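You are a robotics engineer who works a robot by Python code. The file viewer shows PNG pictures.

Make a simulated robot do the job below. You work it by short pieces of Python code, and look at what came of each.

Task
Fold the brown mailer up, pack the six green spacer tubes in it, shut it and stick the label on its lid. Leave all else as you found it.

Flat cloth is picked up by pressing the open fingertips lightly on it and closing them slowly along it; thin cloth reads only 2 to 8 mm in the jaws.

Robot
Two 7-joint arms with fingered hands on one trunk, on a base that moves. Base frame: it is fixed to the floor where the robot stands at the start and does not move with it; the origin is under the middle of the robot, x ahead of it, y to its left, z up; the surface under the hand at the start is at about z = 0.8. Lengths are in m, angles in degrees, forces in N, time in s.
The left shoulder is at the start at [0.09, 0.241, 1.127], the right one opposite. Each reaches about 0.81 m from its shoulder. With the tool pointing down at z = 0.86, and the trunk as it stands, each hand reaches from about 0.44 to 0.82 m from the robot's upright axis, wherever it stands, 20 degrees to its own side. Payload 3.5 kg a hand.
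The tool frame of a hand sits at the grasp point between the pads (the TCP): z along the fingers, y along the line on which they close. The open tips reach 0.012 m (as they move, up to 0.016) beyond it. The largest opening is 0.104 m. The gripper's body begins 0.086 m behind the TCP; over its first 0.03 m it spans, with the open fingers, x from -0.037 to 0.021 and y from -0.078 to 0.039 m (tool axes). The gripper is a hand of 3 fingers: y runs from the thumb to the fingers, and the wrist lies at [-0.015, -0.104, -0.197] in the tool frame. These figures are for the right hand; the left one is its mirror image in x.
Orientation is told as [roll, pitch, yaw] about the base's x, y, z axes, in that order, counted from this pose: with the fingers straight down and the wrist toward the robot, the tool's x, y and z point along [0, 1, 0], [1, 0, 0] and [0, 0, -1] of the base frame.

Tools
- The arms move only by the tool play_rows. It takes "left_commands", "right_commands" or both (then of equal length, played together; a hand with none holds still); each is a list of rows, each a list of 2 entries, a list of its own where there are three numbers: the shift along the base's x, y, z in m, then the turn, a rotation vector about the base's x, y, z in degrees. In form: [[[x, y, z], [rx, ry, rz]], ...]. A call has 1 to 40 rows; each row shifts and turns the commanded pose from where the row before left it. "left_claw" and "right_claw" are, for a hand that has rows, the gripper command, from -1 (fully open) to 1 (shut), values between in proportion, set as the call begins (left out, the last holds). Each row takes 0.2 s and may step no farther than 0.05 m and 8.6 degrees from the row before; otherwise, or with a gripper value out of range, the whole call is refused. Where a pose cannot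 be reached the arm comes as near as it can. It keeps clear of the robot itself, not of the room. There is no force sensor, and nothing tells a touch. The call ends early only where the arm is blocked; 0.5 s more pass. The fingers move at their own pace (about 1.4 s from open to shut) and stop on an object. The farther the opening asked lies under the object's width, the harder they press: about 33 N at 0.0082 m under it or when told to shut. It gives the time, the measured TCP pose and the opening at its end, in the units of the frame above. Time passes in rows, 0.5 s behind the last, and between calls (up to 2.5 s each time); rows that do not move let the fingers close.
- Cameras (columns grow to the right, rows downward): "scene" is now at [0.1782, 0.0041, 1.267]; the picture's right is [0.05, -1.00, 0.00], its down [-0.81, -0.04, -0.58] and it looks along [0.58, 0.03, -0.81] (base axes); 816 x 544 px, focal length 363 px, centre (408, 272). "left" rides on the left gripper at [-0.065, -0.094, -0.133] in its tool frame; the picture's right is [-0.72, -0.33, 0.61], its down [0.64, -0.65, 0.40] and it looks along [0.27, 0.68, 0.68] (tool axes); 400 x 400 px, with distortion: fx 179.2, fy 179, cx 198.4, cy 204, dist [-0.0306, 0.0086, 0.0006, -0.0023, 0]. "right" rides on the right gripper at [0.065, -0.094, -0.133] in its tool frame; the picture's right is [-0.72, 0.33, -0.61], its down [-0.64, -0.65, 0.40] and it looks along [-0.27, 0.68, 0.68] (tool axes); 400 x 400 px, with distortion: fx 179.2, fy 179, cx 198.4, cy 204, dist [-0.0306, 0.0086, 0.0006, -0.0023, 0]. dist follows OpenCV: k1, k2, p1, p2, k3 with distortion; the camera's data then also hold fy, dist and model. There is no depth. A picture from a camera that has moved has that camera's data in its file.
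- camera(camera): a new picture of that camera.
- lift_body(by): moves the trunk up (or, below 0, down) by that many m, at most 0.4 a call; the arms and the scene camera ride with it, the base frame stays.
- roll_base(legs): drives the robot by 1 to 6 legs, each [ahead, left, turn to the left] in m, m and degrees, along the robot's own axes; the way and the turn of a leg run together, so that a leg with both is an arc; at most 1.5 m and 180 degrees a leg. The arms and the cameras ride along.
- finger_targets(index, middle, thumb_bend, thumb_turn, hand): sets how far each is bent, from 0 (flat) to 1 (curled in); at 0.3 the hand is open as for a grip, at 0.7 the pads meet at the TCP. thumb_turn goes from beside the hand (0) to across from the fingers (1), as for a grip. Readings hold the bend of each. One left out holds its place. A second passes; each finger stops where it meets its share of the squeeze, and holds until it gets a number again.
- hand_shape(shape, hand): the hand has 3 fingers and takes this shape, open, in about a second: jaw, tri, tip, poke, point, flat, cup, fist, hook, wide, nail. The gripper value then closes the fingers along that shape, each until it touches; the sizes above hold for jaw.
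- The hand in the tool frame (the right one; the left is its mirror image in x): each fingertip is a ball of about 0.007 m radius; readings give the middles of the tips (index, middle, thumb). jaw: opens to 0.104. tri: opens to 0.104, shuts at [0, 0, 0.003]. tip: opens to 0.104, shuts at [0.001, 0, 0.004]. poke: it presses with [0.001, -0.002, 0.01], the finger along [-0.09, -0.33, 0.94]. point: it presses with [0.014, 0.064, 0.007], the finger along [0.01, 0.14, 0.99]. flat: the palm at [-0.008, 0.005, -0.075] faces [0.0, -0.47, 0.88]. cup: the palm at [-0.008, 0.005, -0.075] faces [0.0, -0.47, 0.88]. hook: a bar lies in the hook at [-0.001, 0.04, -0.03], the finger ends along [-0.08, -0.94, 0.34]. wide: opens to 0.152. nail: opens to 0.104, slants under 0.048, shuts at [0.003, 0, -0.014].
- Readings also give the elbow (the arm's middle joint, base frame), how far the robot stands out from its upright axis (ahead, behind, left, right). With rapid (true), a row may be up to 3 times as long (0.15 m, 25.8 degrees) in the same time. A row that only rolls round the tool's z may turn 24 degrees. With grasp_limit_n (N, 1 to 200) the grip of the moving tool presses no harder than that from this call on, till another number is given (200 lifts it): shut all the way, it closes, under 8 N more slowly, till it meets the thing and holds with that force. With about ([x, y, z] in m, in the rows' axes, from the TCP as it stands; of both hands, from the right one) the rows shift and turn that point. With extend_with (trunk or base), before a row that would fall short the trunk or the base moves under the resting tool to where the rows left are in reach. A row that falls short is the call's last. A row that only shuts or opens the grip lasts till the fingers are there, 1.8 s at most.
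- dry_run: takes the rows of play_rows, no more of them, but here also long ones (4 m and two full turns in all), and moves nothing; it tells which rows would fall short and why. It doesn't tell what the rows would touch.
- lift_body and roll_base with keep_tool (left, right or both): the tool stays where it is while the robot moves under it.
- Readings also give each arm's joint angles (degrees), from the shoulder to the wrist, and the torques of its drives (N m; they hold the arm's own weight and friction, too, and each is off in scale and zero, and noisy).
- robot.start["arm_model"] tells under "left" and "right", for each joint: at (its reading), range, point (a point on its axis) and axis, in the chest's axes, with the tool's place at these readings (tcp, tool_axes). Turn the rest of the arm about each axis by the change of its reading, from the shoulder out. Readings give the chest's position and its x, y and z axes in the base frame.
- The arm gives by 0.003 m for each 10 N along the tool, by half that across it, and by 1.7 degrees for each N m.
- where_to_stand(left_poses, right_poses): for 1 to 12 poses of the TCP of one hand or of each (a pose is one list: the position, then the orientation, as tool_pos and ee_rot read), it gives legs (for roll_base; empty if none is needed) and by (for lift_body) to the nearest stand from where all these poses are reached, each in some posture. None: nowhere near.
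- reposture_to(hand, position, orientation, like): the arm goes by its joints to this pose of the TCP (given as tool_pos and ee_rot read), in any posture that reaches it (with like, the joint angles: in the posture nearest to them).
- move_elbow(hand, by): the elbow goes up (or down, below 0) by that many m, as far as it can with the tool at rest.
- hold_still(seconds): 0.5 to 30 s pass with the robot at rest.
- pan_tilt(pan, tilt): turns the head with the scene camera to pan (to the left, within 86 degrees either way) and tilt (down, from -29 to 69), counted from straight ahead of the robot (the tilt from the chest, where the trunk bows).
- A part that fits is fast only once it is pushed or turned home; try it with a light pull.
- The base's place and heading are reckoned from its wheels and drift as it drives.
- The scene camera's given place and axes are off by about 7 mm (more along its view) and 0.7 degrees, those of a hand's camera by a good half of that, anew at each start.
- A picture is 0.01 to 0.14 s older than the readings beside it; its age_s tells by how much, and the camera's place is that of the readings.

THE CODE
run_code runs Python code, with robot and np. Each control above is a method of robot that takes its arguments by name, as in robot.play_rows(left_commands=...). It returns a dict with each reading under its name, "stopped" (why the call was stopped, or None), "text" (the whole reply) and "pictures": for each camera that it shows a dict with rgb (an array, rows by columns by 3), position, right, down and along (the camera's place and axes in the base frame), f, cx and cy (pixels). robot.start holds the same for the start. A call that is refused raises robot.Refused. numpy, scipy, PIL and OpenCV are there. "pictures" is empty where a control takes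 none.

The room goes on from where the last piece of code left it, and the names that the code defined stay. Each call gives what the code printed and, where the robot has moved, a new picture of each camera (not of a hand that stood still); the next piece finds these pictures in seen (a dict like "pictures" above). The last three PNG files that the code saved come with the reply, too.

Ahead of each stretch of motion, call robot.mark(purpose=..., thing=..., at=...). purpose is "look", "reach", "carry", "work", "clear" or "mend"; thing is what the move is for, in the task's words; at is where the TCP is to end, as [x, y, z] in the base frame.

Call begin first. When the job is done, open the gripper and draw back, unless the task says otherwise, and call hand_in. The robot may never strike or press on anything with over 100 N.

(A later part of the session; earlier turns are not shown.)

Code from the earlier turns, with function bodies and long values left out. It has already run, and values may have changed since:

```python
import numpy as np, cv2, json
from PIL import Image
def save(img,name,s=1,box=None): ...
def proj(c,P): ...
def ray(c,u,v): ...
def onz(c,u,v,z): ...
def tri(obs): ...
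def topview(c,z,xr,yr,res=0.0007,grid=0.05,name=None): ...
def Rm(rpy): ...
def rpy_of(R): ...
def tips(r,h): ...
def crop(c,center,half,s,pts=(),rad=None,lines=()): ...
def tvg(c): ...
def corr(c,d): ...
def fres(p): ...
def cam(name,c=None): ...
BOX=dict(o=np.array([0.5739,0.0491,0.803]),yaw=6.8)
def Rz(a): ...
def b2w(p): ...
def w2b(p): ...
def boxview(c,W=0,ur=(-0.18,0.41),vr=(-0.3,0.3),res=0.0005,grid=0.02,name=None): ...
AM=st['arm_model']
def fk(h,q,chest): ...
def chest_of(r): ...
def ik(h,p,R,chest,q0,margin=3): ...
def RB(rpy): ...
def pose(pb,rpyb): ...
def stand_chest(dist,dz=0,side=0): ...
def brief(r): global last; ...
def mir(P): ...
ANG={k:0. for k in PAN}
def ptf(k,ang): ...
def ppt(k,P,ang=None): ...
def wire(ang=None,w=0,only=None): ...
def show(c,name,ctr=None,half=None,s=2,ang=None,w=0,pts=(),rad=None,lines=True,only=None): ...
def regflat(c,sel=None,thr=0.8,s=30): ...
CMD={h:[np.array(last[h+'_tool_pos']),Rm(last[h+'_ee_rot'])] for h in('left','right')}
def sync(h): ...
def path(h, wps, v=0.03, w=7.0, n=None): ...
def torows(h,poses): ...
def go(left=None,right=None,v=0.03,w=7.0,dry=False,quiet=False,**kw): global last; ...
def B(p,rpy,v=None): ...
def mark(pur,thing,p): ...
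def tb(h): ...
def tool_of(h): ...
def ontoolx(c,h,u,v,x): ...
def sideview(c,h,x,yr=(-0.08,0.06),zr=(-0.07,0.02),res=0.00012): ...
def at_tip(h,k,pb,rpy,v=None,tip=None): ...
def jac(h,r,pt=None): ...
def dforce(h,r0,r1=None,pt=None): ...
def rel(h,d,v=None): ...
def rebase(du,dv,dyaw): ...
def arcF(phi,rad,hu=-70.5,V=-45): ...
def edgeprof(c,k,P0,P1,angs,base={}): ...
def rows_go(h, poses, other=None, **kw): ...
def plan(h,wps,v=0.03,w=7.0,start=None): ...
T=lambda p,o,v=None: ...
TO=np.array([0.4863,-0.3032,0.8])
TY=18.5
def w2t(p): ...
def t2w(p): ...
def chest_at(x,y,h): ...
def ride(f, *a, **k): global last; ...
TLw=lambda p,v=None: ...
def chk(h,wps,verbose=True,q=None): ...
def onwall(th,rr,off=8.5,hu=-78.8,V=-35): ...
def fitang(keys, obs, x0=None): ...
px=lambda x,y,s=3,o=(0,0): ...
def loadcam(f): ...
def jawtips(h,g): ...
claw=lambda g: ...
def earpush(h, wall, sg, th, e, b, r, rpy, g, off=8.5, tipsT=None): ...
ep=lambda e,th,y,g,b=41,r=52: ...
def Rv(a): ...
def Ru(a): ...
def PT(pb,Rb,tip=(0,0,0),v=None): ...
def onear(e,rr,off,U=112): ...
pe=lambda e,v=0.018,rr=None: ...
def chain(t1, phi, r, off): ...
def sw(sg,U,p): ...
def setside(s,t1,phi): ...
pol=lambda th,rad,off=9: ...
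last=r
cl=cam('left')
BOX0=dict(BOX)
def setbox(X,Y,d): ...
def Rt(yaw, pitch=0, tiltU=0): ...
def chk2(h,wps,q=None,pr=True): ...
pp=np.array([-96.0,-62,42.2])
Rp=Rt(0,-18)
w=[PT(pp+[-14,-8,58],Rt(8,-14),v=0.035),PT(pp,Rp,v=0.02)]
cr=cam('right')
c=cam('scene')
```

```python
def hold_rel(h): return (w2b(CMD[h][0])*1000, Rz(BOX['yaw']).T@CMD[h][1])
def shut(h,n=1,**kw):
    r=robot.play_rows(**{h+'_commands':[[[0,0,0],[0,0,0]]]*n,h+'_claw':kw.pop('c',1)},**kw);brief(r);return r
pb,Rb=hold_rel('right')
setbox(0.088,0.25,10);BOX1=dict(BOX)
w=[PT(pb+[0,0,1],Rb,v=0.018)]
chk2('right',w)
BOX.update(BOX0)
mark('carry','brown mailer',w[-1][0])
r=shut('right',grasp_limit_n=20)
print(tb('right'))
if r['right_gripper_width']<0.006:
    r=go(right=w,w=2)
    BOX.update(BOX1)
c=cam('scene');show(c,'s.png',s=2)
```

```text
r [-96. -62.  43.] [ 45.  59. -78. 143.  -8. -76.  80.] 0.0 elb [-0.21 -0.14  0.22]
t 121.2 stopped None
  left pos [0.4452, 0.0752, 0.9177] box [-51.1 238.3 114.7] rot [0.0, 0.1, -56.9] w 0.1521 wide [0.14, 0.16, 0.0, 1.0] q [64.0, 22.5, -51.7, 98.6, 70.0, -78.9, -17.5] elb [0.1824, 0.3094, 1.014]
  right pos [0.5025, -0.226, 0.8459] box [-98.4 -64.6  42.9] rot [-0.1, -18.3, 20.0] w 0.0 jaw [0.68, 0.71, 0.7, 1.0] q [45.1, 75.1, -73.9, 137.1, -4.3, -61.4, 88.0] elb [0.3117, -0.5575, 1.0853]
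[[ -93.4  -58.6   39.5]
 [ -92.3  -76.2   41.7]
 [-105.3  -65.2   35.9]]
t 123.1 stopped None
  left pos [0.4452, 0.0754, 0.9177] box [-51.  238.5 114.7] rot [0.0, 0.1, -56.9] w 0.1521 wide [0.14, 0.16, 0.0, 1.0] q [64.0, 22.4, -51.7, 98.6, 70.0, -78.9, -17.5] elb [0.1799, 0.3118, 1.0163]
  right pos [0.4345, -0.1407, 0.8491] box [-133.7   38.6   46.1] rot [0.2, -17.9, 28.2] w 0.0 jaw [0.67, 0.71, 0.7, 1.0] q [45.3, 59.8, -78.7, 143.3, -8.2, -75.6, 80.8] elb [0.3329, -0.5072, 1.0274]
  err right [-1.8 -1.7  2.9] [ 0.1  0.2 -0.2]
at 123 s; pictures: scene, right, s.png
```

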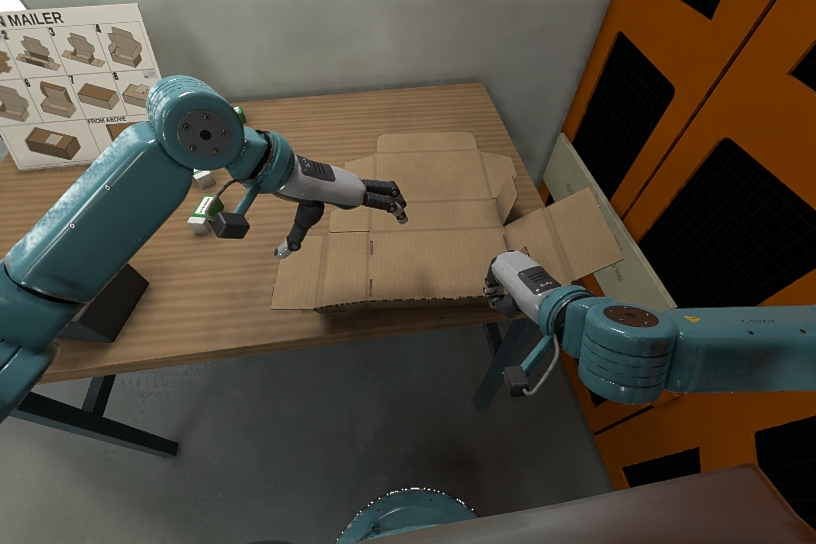

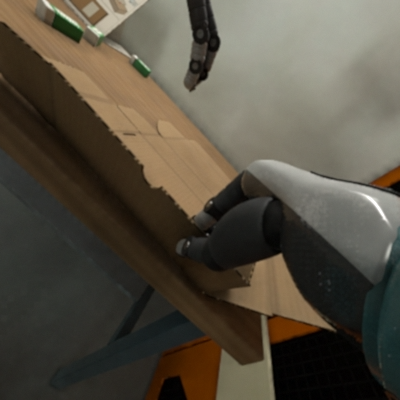

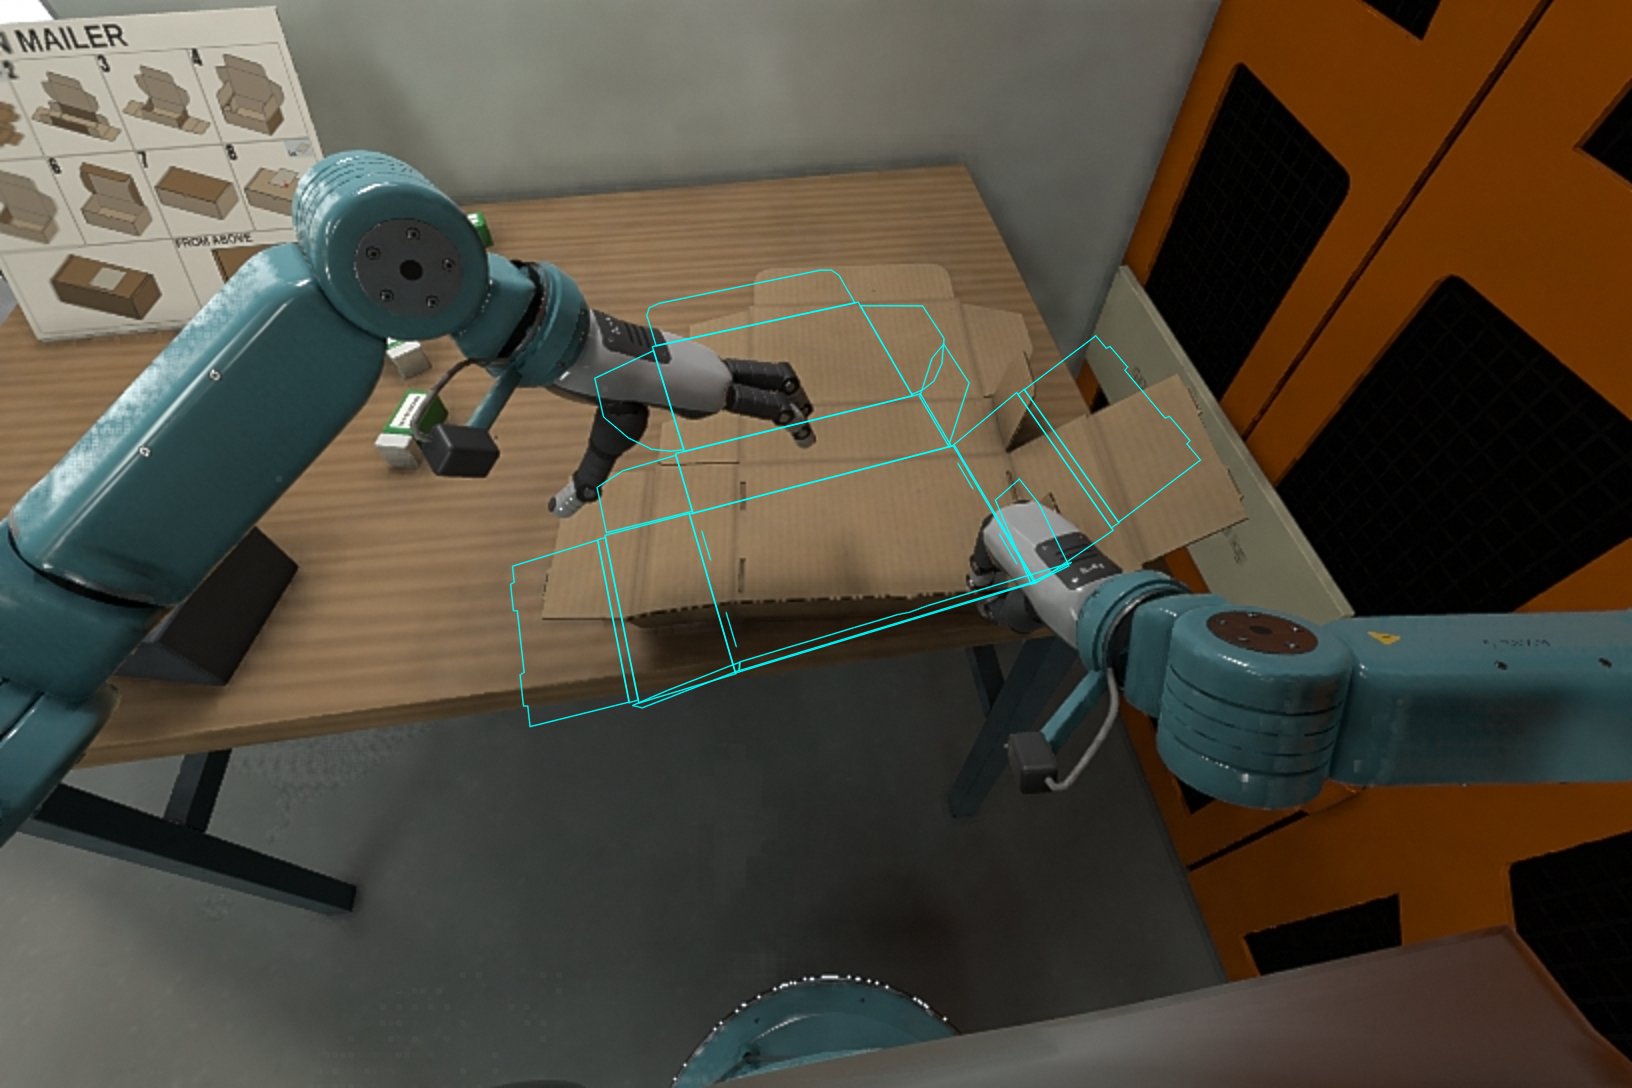

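```python
def P3(u,v,w=0): return (u,v,w)
obs=[(c,'iL',(-72.5,276,0),px(543,618,2)),(c,'oL',(79.5,198.6,0),px(648,464,2)),(c,'base',(-42,119.3,0),px(742,575,2)),(c,'base',(42,119.3,0),px(743,495,2)),(c,'base',(78.8,-124,0),px(1010,449,2)),(c,'tuck',(305.7,110,0),px(752,308,2)),(c,'dR',(277,-178,0),px(1025,314,2))]
d,res=fitang(['du','dv','dyaw'],obs,[10,-50,-15]);print(d,res)
rebase(d['du'],d['dv'],d['dyaw'])
g=regflat(c);print(g);rebase(g['du'],g['dv'],g['yaw']);print(regflat(c),BOX,w2t(BOX['o']))
show(c,'s.png',ctr=(0.05,0,0.04),half=(230,140),s=3);print(tb('right'),tb('left'),hold_rel('right')[0],hold_rel('left')[0])
```

```text
{'du': np.float64(11.6), 'dv': np.float64(-27.6), 'dyaw': np.float64(-15.5)} [-0.5 -0.6  3.8  1.2 -0.3  0.1 -0.3 -0.  -1.2  1.8  0.6 -1.1 -2.2 -0.5]
{'n': 7, 'du': np.float64(-0.2), 'dv': np.float64(0.5), 'yaw': np.float64(-0.2), 'scale': np.float64(0.9964)}
{'n': 8, 'du': np.float64(-0.9), 'dv': np.float64(-0.5), 'yaw': np.float64(-0.08), 'scale': np.float64(1.0009)} {'o': array([ 0.51348283, -0.05647439,  0.803     ]), 'yaw': np.float64(12.8)} [0.1040653  0.22535049 0.003     ]
[[ -90.8  -58.4   42.9]
 [ -88.9  -74.3   44.8]
 [-102.   -65.1   40.8]] [[-14.3  64.6 129.5]
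 [  1.6  70.1 127.4]
 [-66.6 221.8 130. ]] [-94.07523247 -62.73250289  43.2       ] [-34.41075175 146.56002596 115.5       ]
at 123 s; pictures: s.png
```

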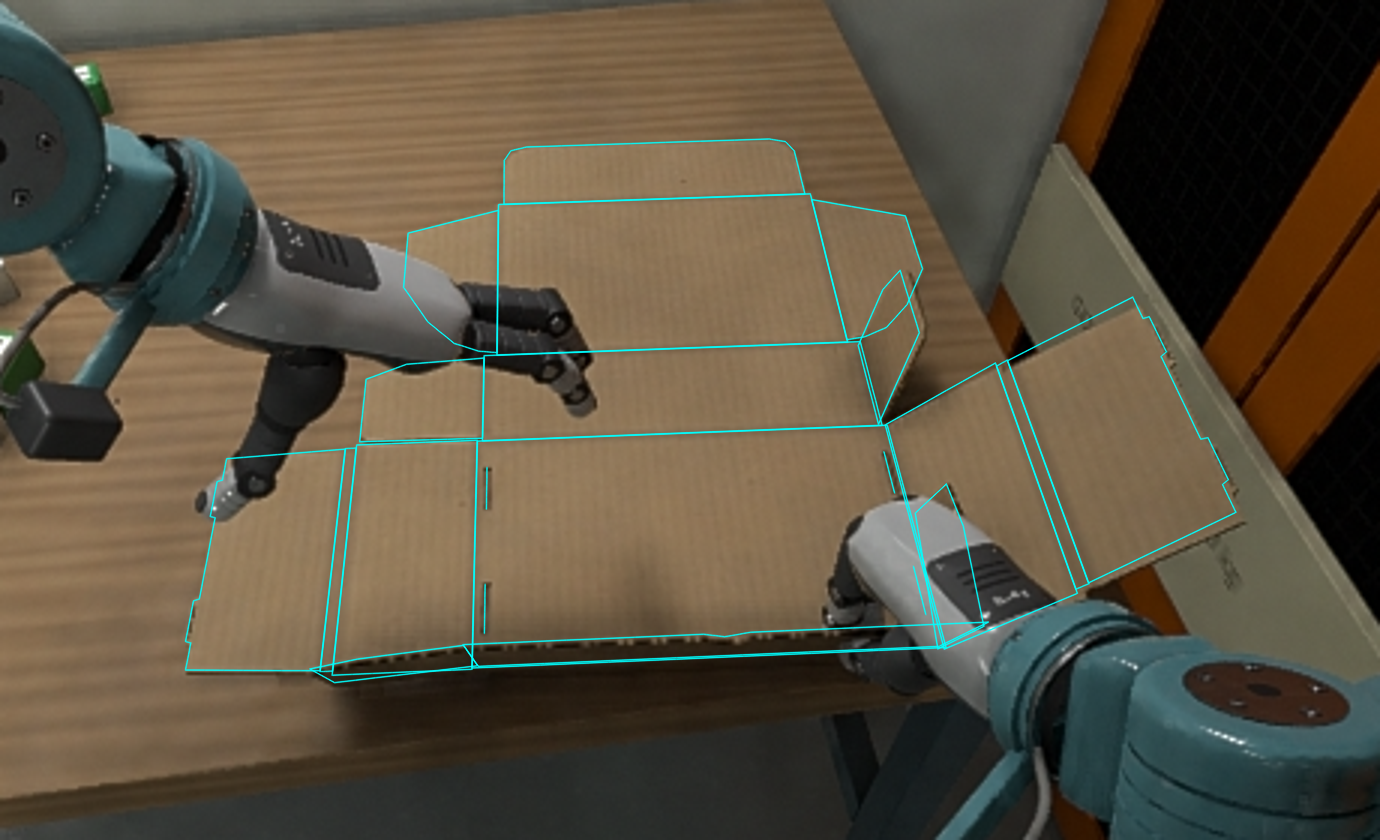

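```python
WI=np.array(last['left_fingertips'][0]);print(WI)
Rl=Rt(-70,0)
w=[PT((-66,62,80),Rl,WI,v=0.03),PT((-74,62,40),Rl,WI,v=0.02)]
BOX2=dict(BOX);BOX.update(BOX1)
w+=[PT((-89,62,40),Rt(-72,0),WI,v=0.008)]
chk2('left',w)
mark('mend','brown mailer',w[-1][0])
r=go(left=w,right=[rel('right',(0,0,-3))],w=4)
c=cam('scene');g=regflat(c);print(g)
show(c,'s.png',ctr=(0.05,0,0.04),half=(230,140),s=3)
```

```text
[-0.0058  0.0822 -0.0149]
    l [-36. 133.  65.] [ 55.  27. -54. 109.  64. -75. -14.] 0.0 elb [-0.13  0.7   0.18]
    l [-43. 135.  25.] [ 50.  28. -56. 108.  61. -70. -16.] 0.0 elb [-0.15  0.7   0.17]
    l [-109.  142.   25.] [ 39.  30. -56. 127.  40. -76.   7.] 0.0 elb [-0.19  0.71  0.14]
t 126.2 stopped None
  left pos [0.3239, 0.0301, 0.8283] box [-113.8  139.5   25.3] rot [0.1, -0.4, -43.7] w 0.1519 wide [0.14, 0.16, 0.0, 1.0] q [40.1, 30.3, -58.0, 127.1, 39.9, -74.8, 9.0] elb [0.0821, 0.3135, 0.9398]
  right pos [0.4341, -0.1417, 0.846] box [-98.9 -64.1  43. ] rot [0.4, -18.2, 28.5] w 0.0 jaw [0.69, 0.71, 0.7, 1.0] q [44.9, 60.1, -78.7, 143.0, -8.7, -74.5, 80.9] elb [0.3313, -0.5087, 1.0275]
  err left [-4.9 -2.5  0.2] [-0.2 -0.4 -0.2]
  err right [-2.9 -2.1  2.8] [0.4 0.  0.1]
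{'n': 9, 'du': np.float64(-1.8), 'dv': np.float64(1.2), 'yaw': np.float64(1.13), 'scale': np.float64(1.0012)}
at 126 s; pictures: scene, left, s.png
```

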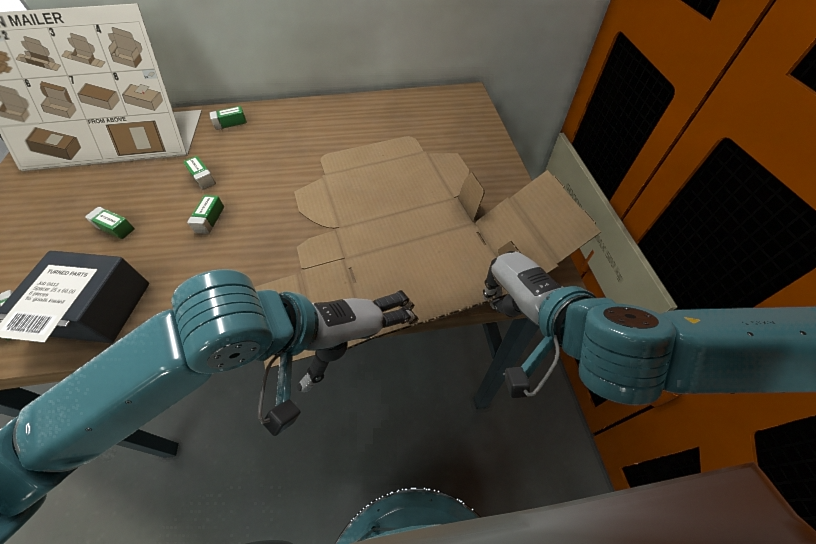

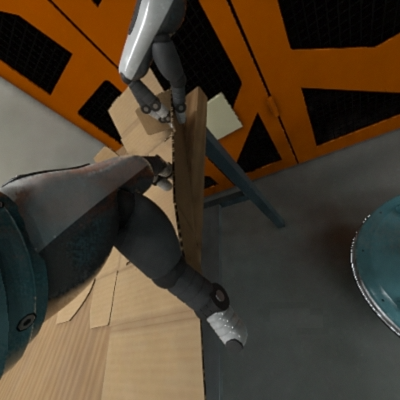

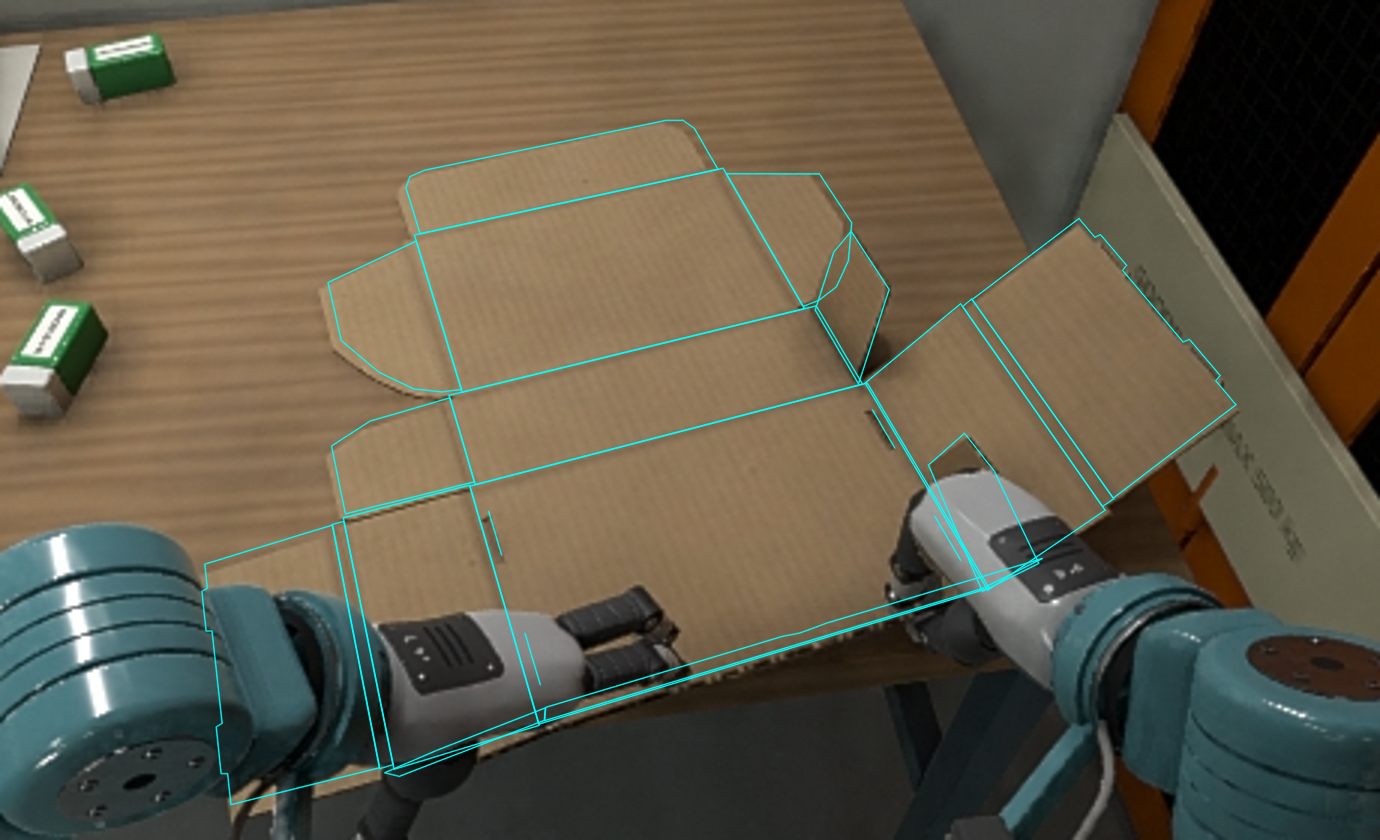

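```python
TUBEPIC=c
rebase(g['du'],g['dv'],g['yaw'])
sync('left');CMD['right'][0]=CMD['right'][0]+Rz(BOX['yaw'])@np.array([-0.0025,-0.0022,0])
wl=[PT((-85,135,32),Rt(-74,0),v=0.02),PT((-40,105,30),Rt(-75,0),v=0.03),PT((8,80,12),Rt(-75,0),v=0.03),PT((10,78,-8),Rt(-75,0),v=0.012)]
Rr=Rt(88,0,25);pe=np.array([120.8,-127.7,50.2])
wr=[rel('right',(-1,0,3),0.002),PT((-108,-62,100),Rt(8,-12),v=0.03),PT((-40,-85,125),Rt(40,-5,10),v=0.04),PT((60,-122,120),Rt(80,0,22),v=0.04),PT(pe+[-21,0,45],Rr,v=0.03)]
chk2('left',wl);chk2('right',wr+[PT(pe,Rr)])
mark('reach','brown mailer',b2w(pe/1000))
r=go(left=wl,right=wr,w=8,right_claw=claw(44))
c=cam('scene');cr=cam('right');g=regflat(c,thr=0.7);print(g);print(tb('left'))
Image.fromarray(np.hstack([show(cr,None,s=2),show(c,None,ctr=(0.08,-0.06,0.04),half=(100,100),s=4)])).save('h.png')
```

```text
l [-85. 135.  32.] [ 44.  29. -57. 123.  44. -75.   6.] 0.0 elb [-0.17  0.71  0.15]
    l [-40. 105.  30.] [ 49.  23. -57. 110.  48. -73.  -0.] 0.0 elb [-0.14  0.68  0.16]
    l [ 8. 80. 12.] [ 53.  17. -57.  94.  51. -68.  -8.] 0.0 elb [-0.12  0.65  0.16]
    l [10. 78. -8.] [ 51.  16. -57.  91.  50. -65. -10.] 0.0 elb [-0.13  0.64  0.16]
    r [-99. -64.  43.] [ 44.  60. -78. 143.  -9. -75.  80.] 0.8 elb [-0.21 -0.15  0.23]
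    r [-108.  -62.  100.] [ 55.  65. -66. 143.  30. -67.  61.] 25.6 elb [-0.2  -0.16  0.27]
    r [-40. -85. 125.] [ 64.  69. -65. 129.  61. -43.  11.] 0.0 elb [-0.2  -0.17  0.3 ]
    r [  60. -122.  120.] [ 68.  50. -55.  91.  96. -61. -68.] 0.0 elb [-0.13 -0.11  0.27]
    r [ 100. -128.   95.] [ 70.  41. -56.  76.  97. -65. -85.] 0.0 elb [-0.1  -0.08  0.26]
    r [ 121. -128.   50.] [ 68.  35. -57.  64.  97. -63. -94.] 0.0 elb [-0.09 -0.05  0.25]
t 127.1 stopped None
  left pos [0.3398, 0.035, 0.8332] box [-93.  136.9  30.2] rot [-0.1, 0.3, -44.0] w 0.1515 wide [0.15, 0.16, 0.0, 1.0] q [42.6, 29.2, -57.2, 124.1, 43.0, -75.4, 7.2] elb [0.0925, 0.314, 0.9467]
  right pos [0.4338, -0.1426, 0.852] box [-99.1 -64.   49. ] rot [0.0, -17.4, 29.3] w 0.0041 jaw [0.66, 0.68, 0.66, 1.0] q [45.9, 60.8, -78.2, 143.9, -6.3, -74.4, 79.6] elb [0.3316, -0.5114, 1.0323]
  err left [-103.    58.9   38.2] [0.1 0.3 1.4]
  err right [-198.9   63.7  -46.2] [ 24.8  20.9 -82.4]
{'n': 11, 'du': np.float64(-1.9), 'dv': np.float64(-0.1), 'yaw': np.float64(-0.05), 'scale': np.float64(0.9993)}
[[ -76.    56.1   43.7]
 [ -59.1   60.7   42.5]
 [-116.7  216.7   45.8]]
at 127 s; pictures: scene, right, left, h.png
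```

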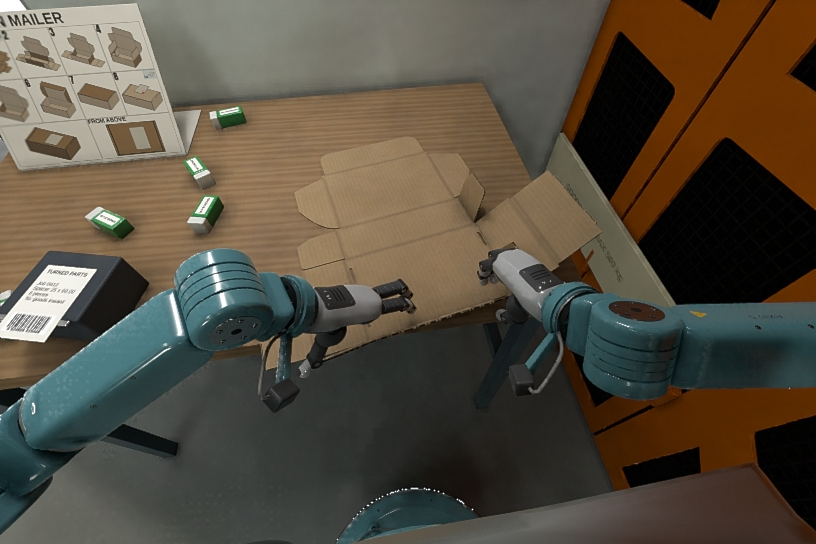

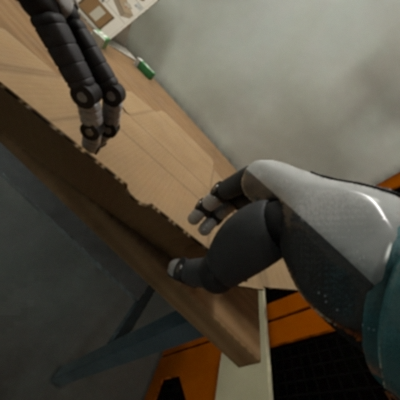

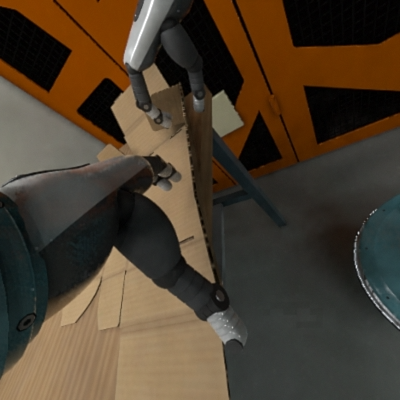

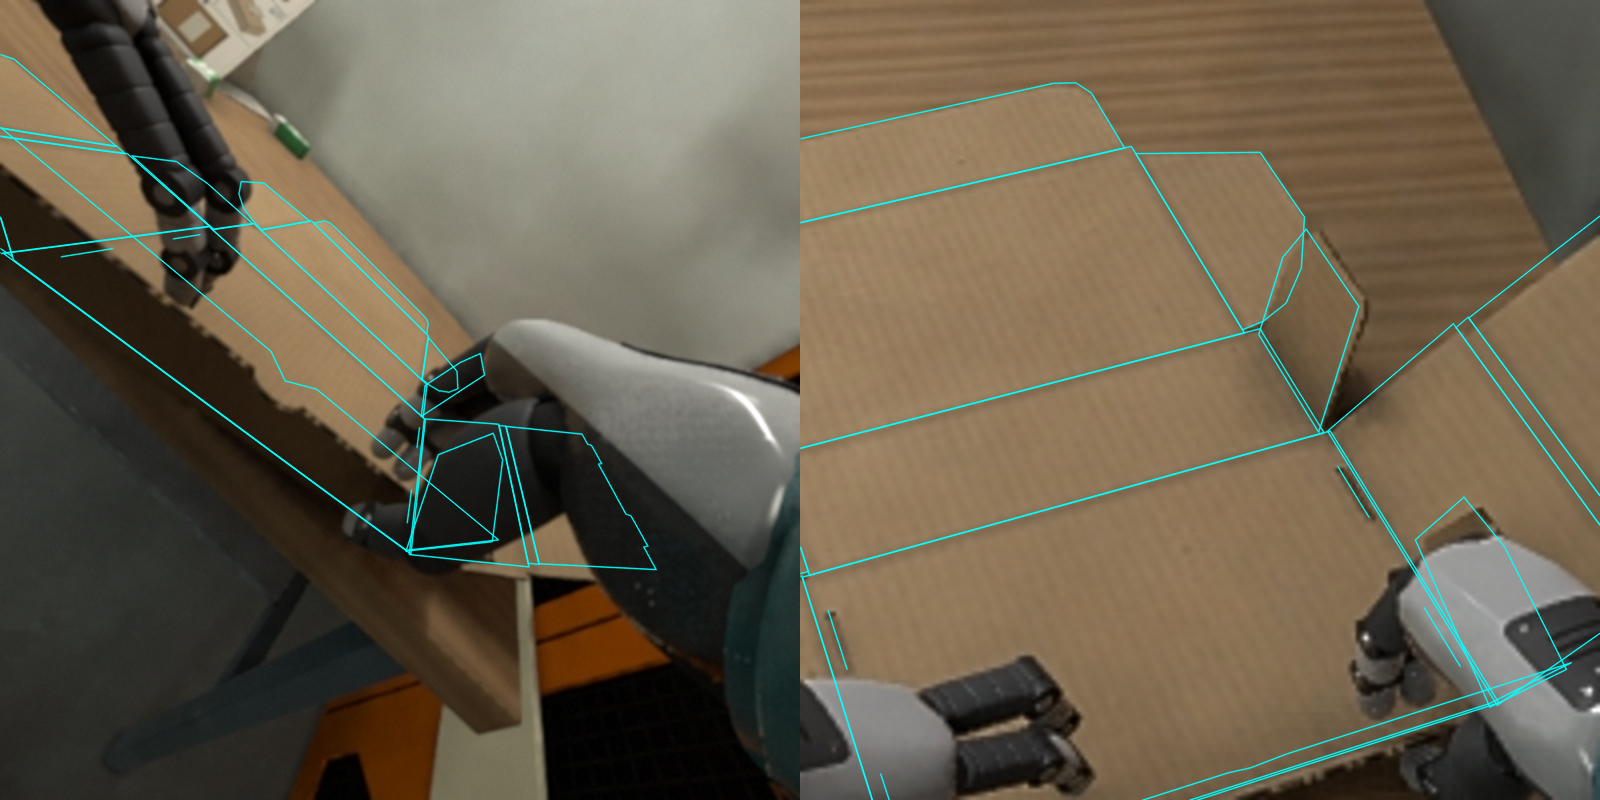

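```python
print(r['text'][:700])
sync('left');sync('right');rebase(g['du'],g['dv'],g['yaw'])
cl=cam('left')
x=robot.dry_run(right_commands=[[[0,0,0.001],[0,0,0]]]);print({k:v for k,v in x.items() if k!='pictures'})
wr=[PT((-100,-64,75),Rt(8,-2),v=0.03),PT((-88,-68,100),Rt(22,4),v=0.03),PT((-30,-88,122),Rt(48,0,8),v=0.04),PT((60,-122,120),Rt(80,0,22),v=0.04),PT(pe+[-21,0,45],Rr,v=0.03)]
go(right=wr,w=8,dry=True)
Image.fromarray(np.hstack([show(cr,None,s=2),show(cl,None,s=2)])).save('h.png')
show(c,'s.png',ctr=(0.03,-0.1,0.04),half=(150,110),s=5)
```

```text
t: 127.1
left_tool_pos: [0.3398, 0.035, 0.8332]
left_ee_rot: [-0.1, 0.3, -44.0]
left_gripper_width: 0.1515
left_shape: wide
left_bend: [0.15, 0.16, 0.0, 1.0]
left_fingertips: [[-0.0065, 0.0822, -0.0139], [0.011, 0.0825, -0.0128], [-0.0003, -0.0834, -0.0152]]
left_joint angles: [42.6, 29.2, -57.2, 124.1, 43.0, -75.4, 7.2]
left_joint torques: [6.31, 0.94, 4.16, 2.98, -0.13, 0.46, 0.08]
left_elbow: [0.0925, 0.314, 0.9467]
right_tool_pos: [0.4338, -0.1426, 0.852]
right_ee_rot: [0.0, -17.4, 29.3]
right_gripper_width: 0.0041
right_shape: jaw
right_bend: [0.66, 0.68, 0.66, 1.0]
right_fingertips: [[0.0059, 0.0076, 0.0048], [-0.0115, 0.0104, 0.0047], [-0.0008, -0.0124, 0.0024]]
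right_joint angles: [4
{'stopped': None, 'text': 'every row is in reach\nright fingertips at the last pose, as now bent (base frame): [[0.456, -0.123, 0.858], [0.464, -0.139, 0.858], [0.41, -0.156, 0.841]]', 'every row is in reach': '', 'right fingertips at the last pose, as now bent (base frame)': [[0.456, -0.123, 0.858], [0.464, -0.139, 0.858], [0.41, -0.156, 0.841]]}
every row is in reach
right fingertips at the last pose, as now bent (base frame): [[0.62, -0.077, 0.892], [0.634, -0.071, 0.9], [0.652, -0.127, 0.895]]
at 127 s; pictures: scene, right, h.png, s.png
```

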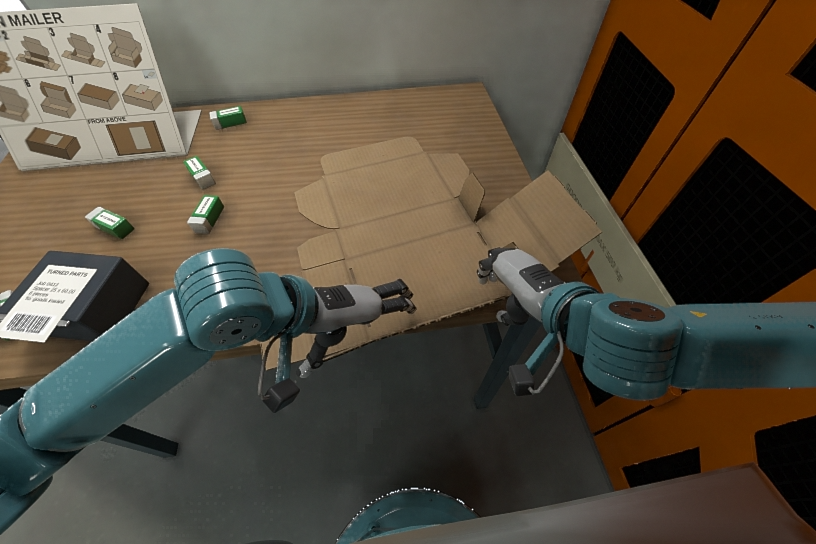

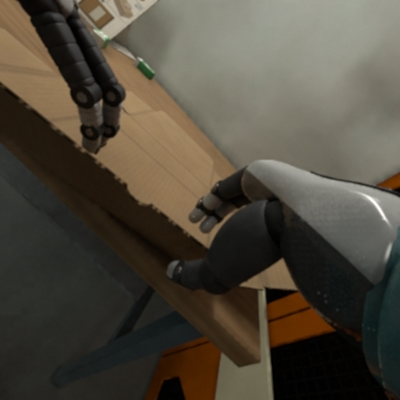

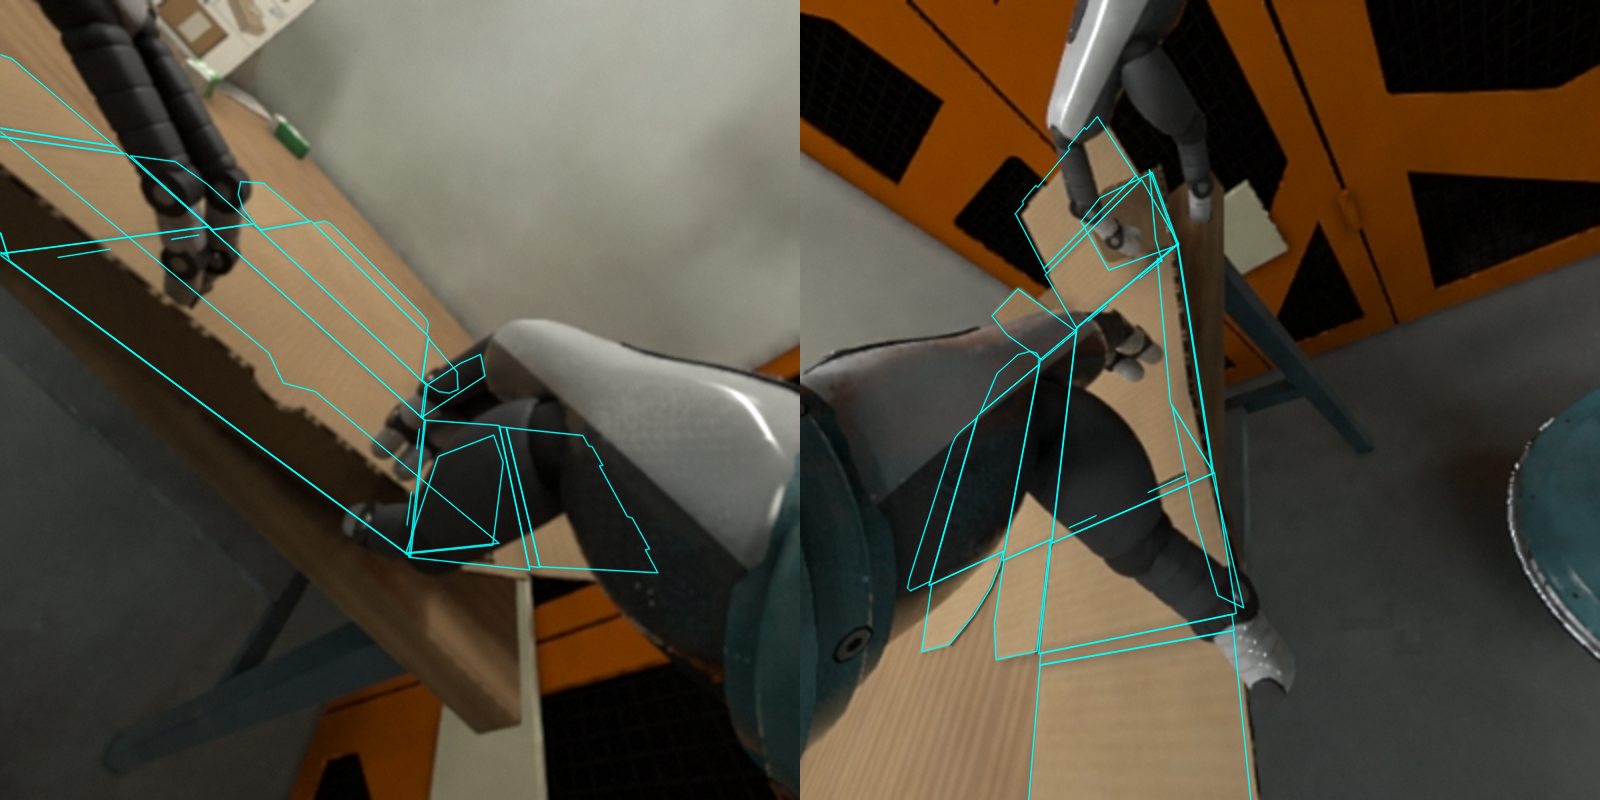

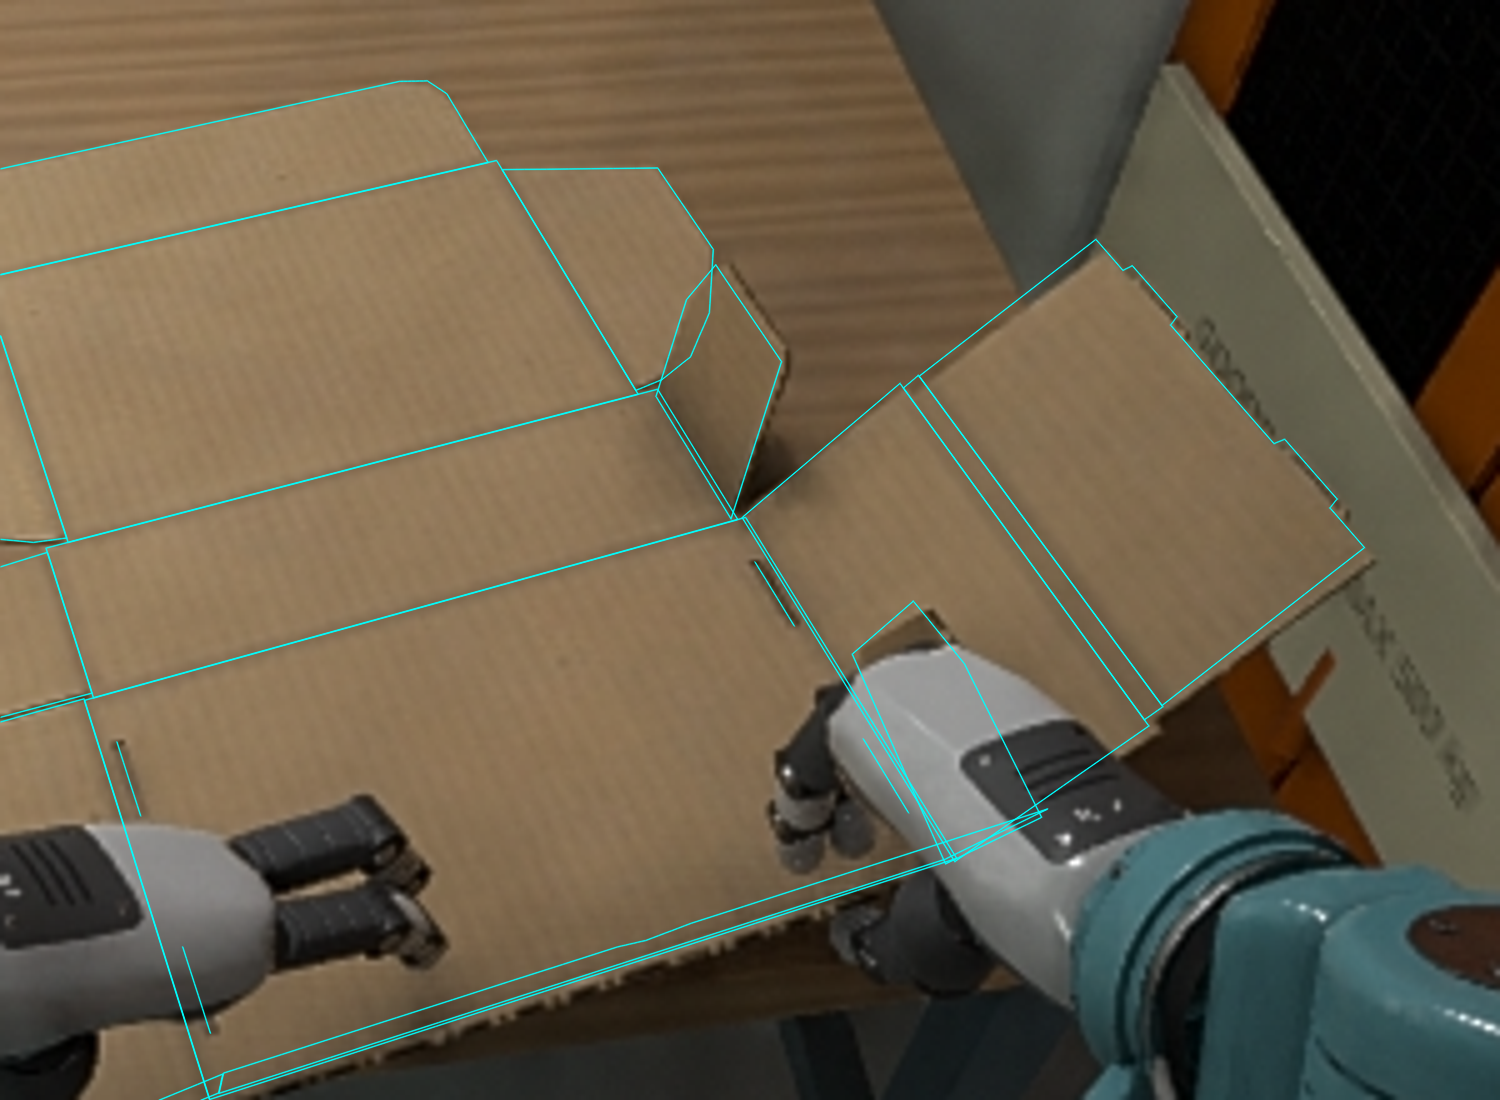

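```python
ANG.update(F=62,eBR=80,oR=40,eFR=89)
def okay(left=None,right=None,v=0.03,w=7.0,**kw):
    W={h:x for h,x in(('left',left),('right',right)) if x is not None}
    N=max(len(path(h,x,v,w)) for h,x in W.items())
    t=robot.dry_run(**{h+'_commands':torows(h,path(h,x,v,w,N)[:40]) for h,x in W.items()})['text']
    if 'every row is in reach' not in t: print(t);return False
    return True
def G(**kw):
    if not okay(**kw): raise RuntimeError('not in reach')
    r=go(**kw)
    if 'short' in r['text']: print([l for l in r['text'].split('\n') if 'short' in l])
    return r
pe=np.array([120.8,-122.3-52*np.cos(np.radians(80)),49.7])
wl=[PT((-40,105,30),Rt(-75,0),v=0.03),PT((8,80,12),Rt(-75,0),v=0.03),PT((10,78,-6),Rt(-75,0),v=0.012)]
wr[-1]=PT(pe+[-21,-4,45],Rr,v=0.03)
r=G(left=wl,right=wr,w=8)
c=cam('scene');cr=cam('right');g=regflat(c,thr=0.7);print(g);print(tb('left'))
Image.fromarray(np.hstack([show(cr,None,s=2),show(c,None,ctr=(0.08,-0.06,0.04),half=(100,100),s=4)])).save('h.png')
```

```text
t 128.3 stopped None
  left pos [0.3509, 0.0353, 0.8335] box [-81.4 131.7  30.5] rot [-0.1, 0.2, -44.0] w 0.1515 wide [0.15, 0.16, 0.0, 1.0] q [43.8, 27.9, -57.0, 121.6, 43.7, -75.1, 6.2] elb [0.1003, 0.3084, 0.9463]
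  right pos [0.4359, -0.1423, 0.8573] box [-95.1 -64.8  54.3] rot [-0.4, -14.1, 31.5] w 0.0437 jaw [0.53, 0.54, 0.53, 1.0] q [51.0, 61.3, -78.6, 143.9, 2.1, -73.7, 76.7] elb [0.3458, -0.509, 1.0427]
  err left [-91.4  53.7  36.5] [0.1 0.2 1.4]
  err right [-194.9   70.6  -40.4] [ 20.8  21.9 -81.3]
['right hand out of reach, approached as far as the arm can: row 1 (row 1: joint 4 at its end (1 is at the shoulder); short by 0.008 m and 4.0 degrees)']
{'n': 8, 'du': np.float64(0.4), 'dv': np.float64(-0.1), 'yaw': np.float64(0.08), 'scale': np.float64(0.9988)}
[[ -64.3   50.9   44.1]
 [ -47.5   55.6   43. ]
 [-105.2  211.5   46. ]]
at 128 s; pictures: scene, right, left, h.png
```

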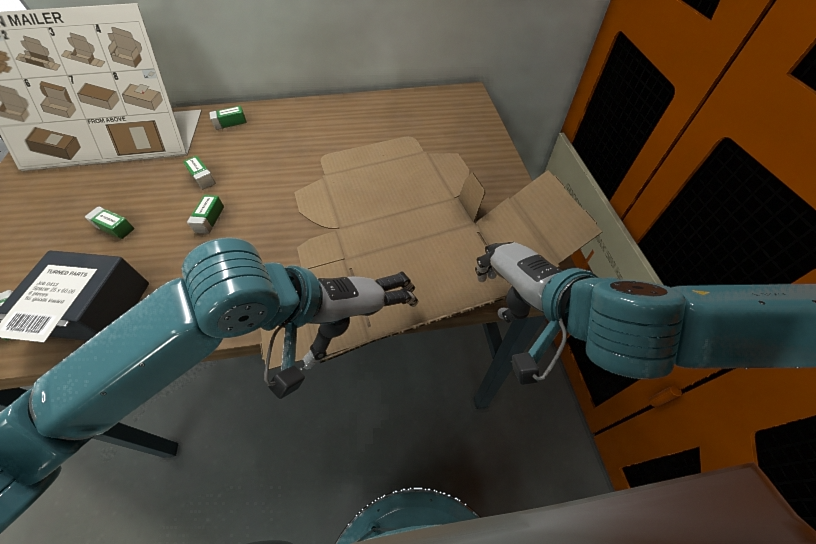

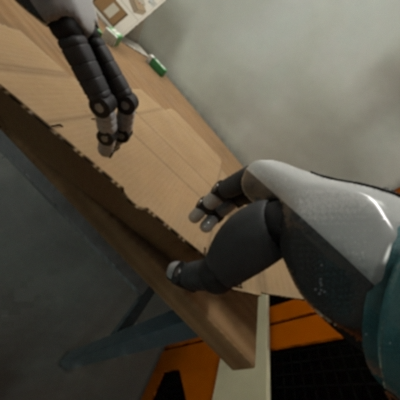

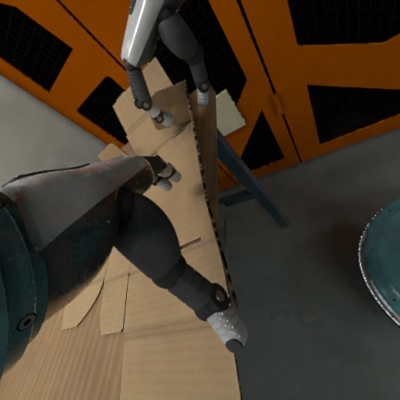

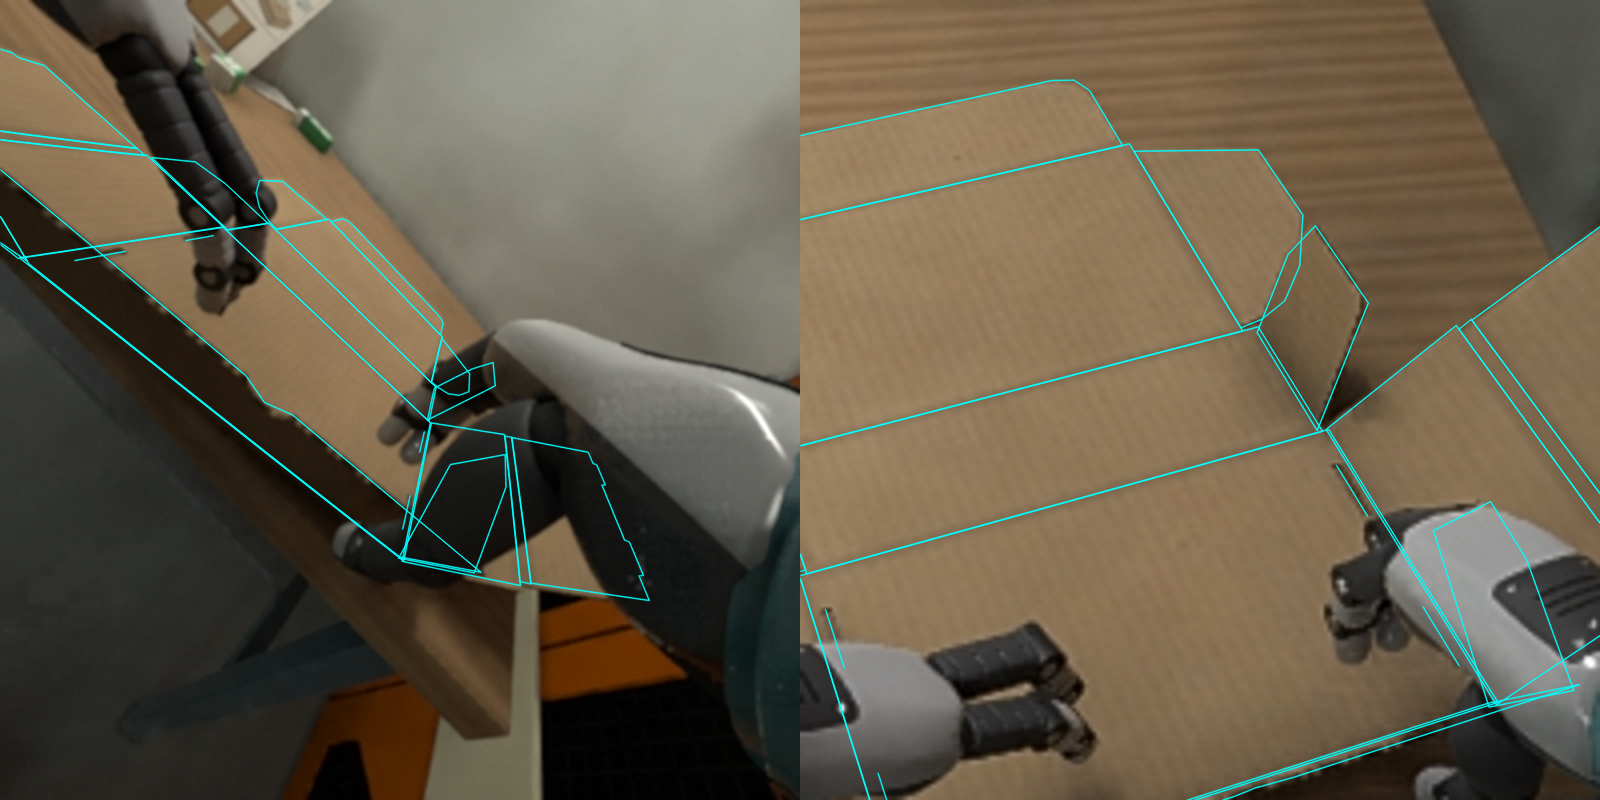

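```python
sync('left');sync('right')
def sdist(h,wps,**k):
    ch=chest_of(last);S=fk(h,np.array(last[h+'_joint angles']),ch)[2][1]
    off=np.array([-0.015 if h=='right' else 0.015,-0.104,-0.197])
    return np.array([np.linalg.norm(p+R@off-S) for p,R in [tuple(CMD[h])]+plan(h,wps,**k)]).round(3)
wr=[PT((-96,-66,60),Rt(8,0),v=0.03),PT((-93,-68,80),Rt(18,8),v=0.03),PT((-70,-75,108),Rt(34,8),v=0.035),PT((-10,-95,122),Rt(55,0,8),v=0.04),PT((60,-122,120),Rt(80,0,22),v=0.04),PT(pe+[-21,-4,45],Rr,v=0.03)]
d=sdist('right',wr,w=8);print(d)
assert (d[1:]>d[0]+0.004).all()
r=G(left=wl,right=wr,w=8)
c=cam('scene');cr=cam('right');g=regflat(c,thr=0.7);print(g);print(tb('left'))
Image.fromarray(np.hstack([show(cr,None,s=2),show(c,None,ctr=(0.08,-0.06,0.04),half=(100,100),s=4)])).save('h.png')
```

```text
[0.235 0.243 0.258 0.272 0.288 0.305 0.321 0.336 0.353 0.374 0.394 0.416
 0.438 0.465 0.494]
t 131.5 stopped None
  left pos [0.4595, 0.0317, 0.7963] box [11.3 74.9 -6.7] rot [-0.2, -0.2, -45.6] w 0.1515 wide [0.15, 0.16, 0.0, 1.0] q [51.4, 16.0, -57.5, 90.8, 50.1, -64.9, -10.0] elb [0.1588, 0.269, 0.9596]
  right pos [0.6392, -0.1068, 0.897] box [  99.2 -134.2   94. ] rot [-24.7, -1.0, 117.9] w 0.0437 jaw [0.53, 0.53, 0.53, 1.0] q [73.5, 43.8, -63.9, 74.6, 103.5, -61.3, -87.8] elb [0.4185, -0.4154, 1.0775]
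  err left [ 1.3 -3.1 -0.7] [-0.3  0.  -0.2]
  err right [-0.6  1.1 -0.7] [0.  0.3 0.1]
{'n': 6, 'du': np.float64(-0.5), 'dv': np.float64(-0.5), 'yaw': np.float64(0.25), 'scale': np.float64(1.0022)}
[[ 26.1  -6.1   7.5]
 [ 43.1  -2.    6.3]
 [-10.3 155.5   8.2]]
at 131 s; pictures: scene, right, left, h.png
```

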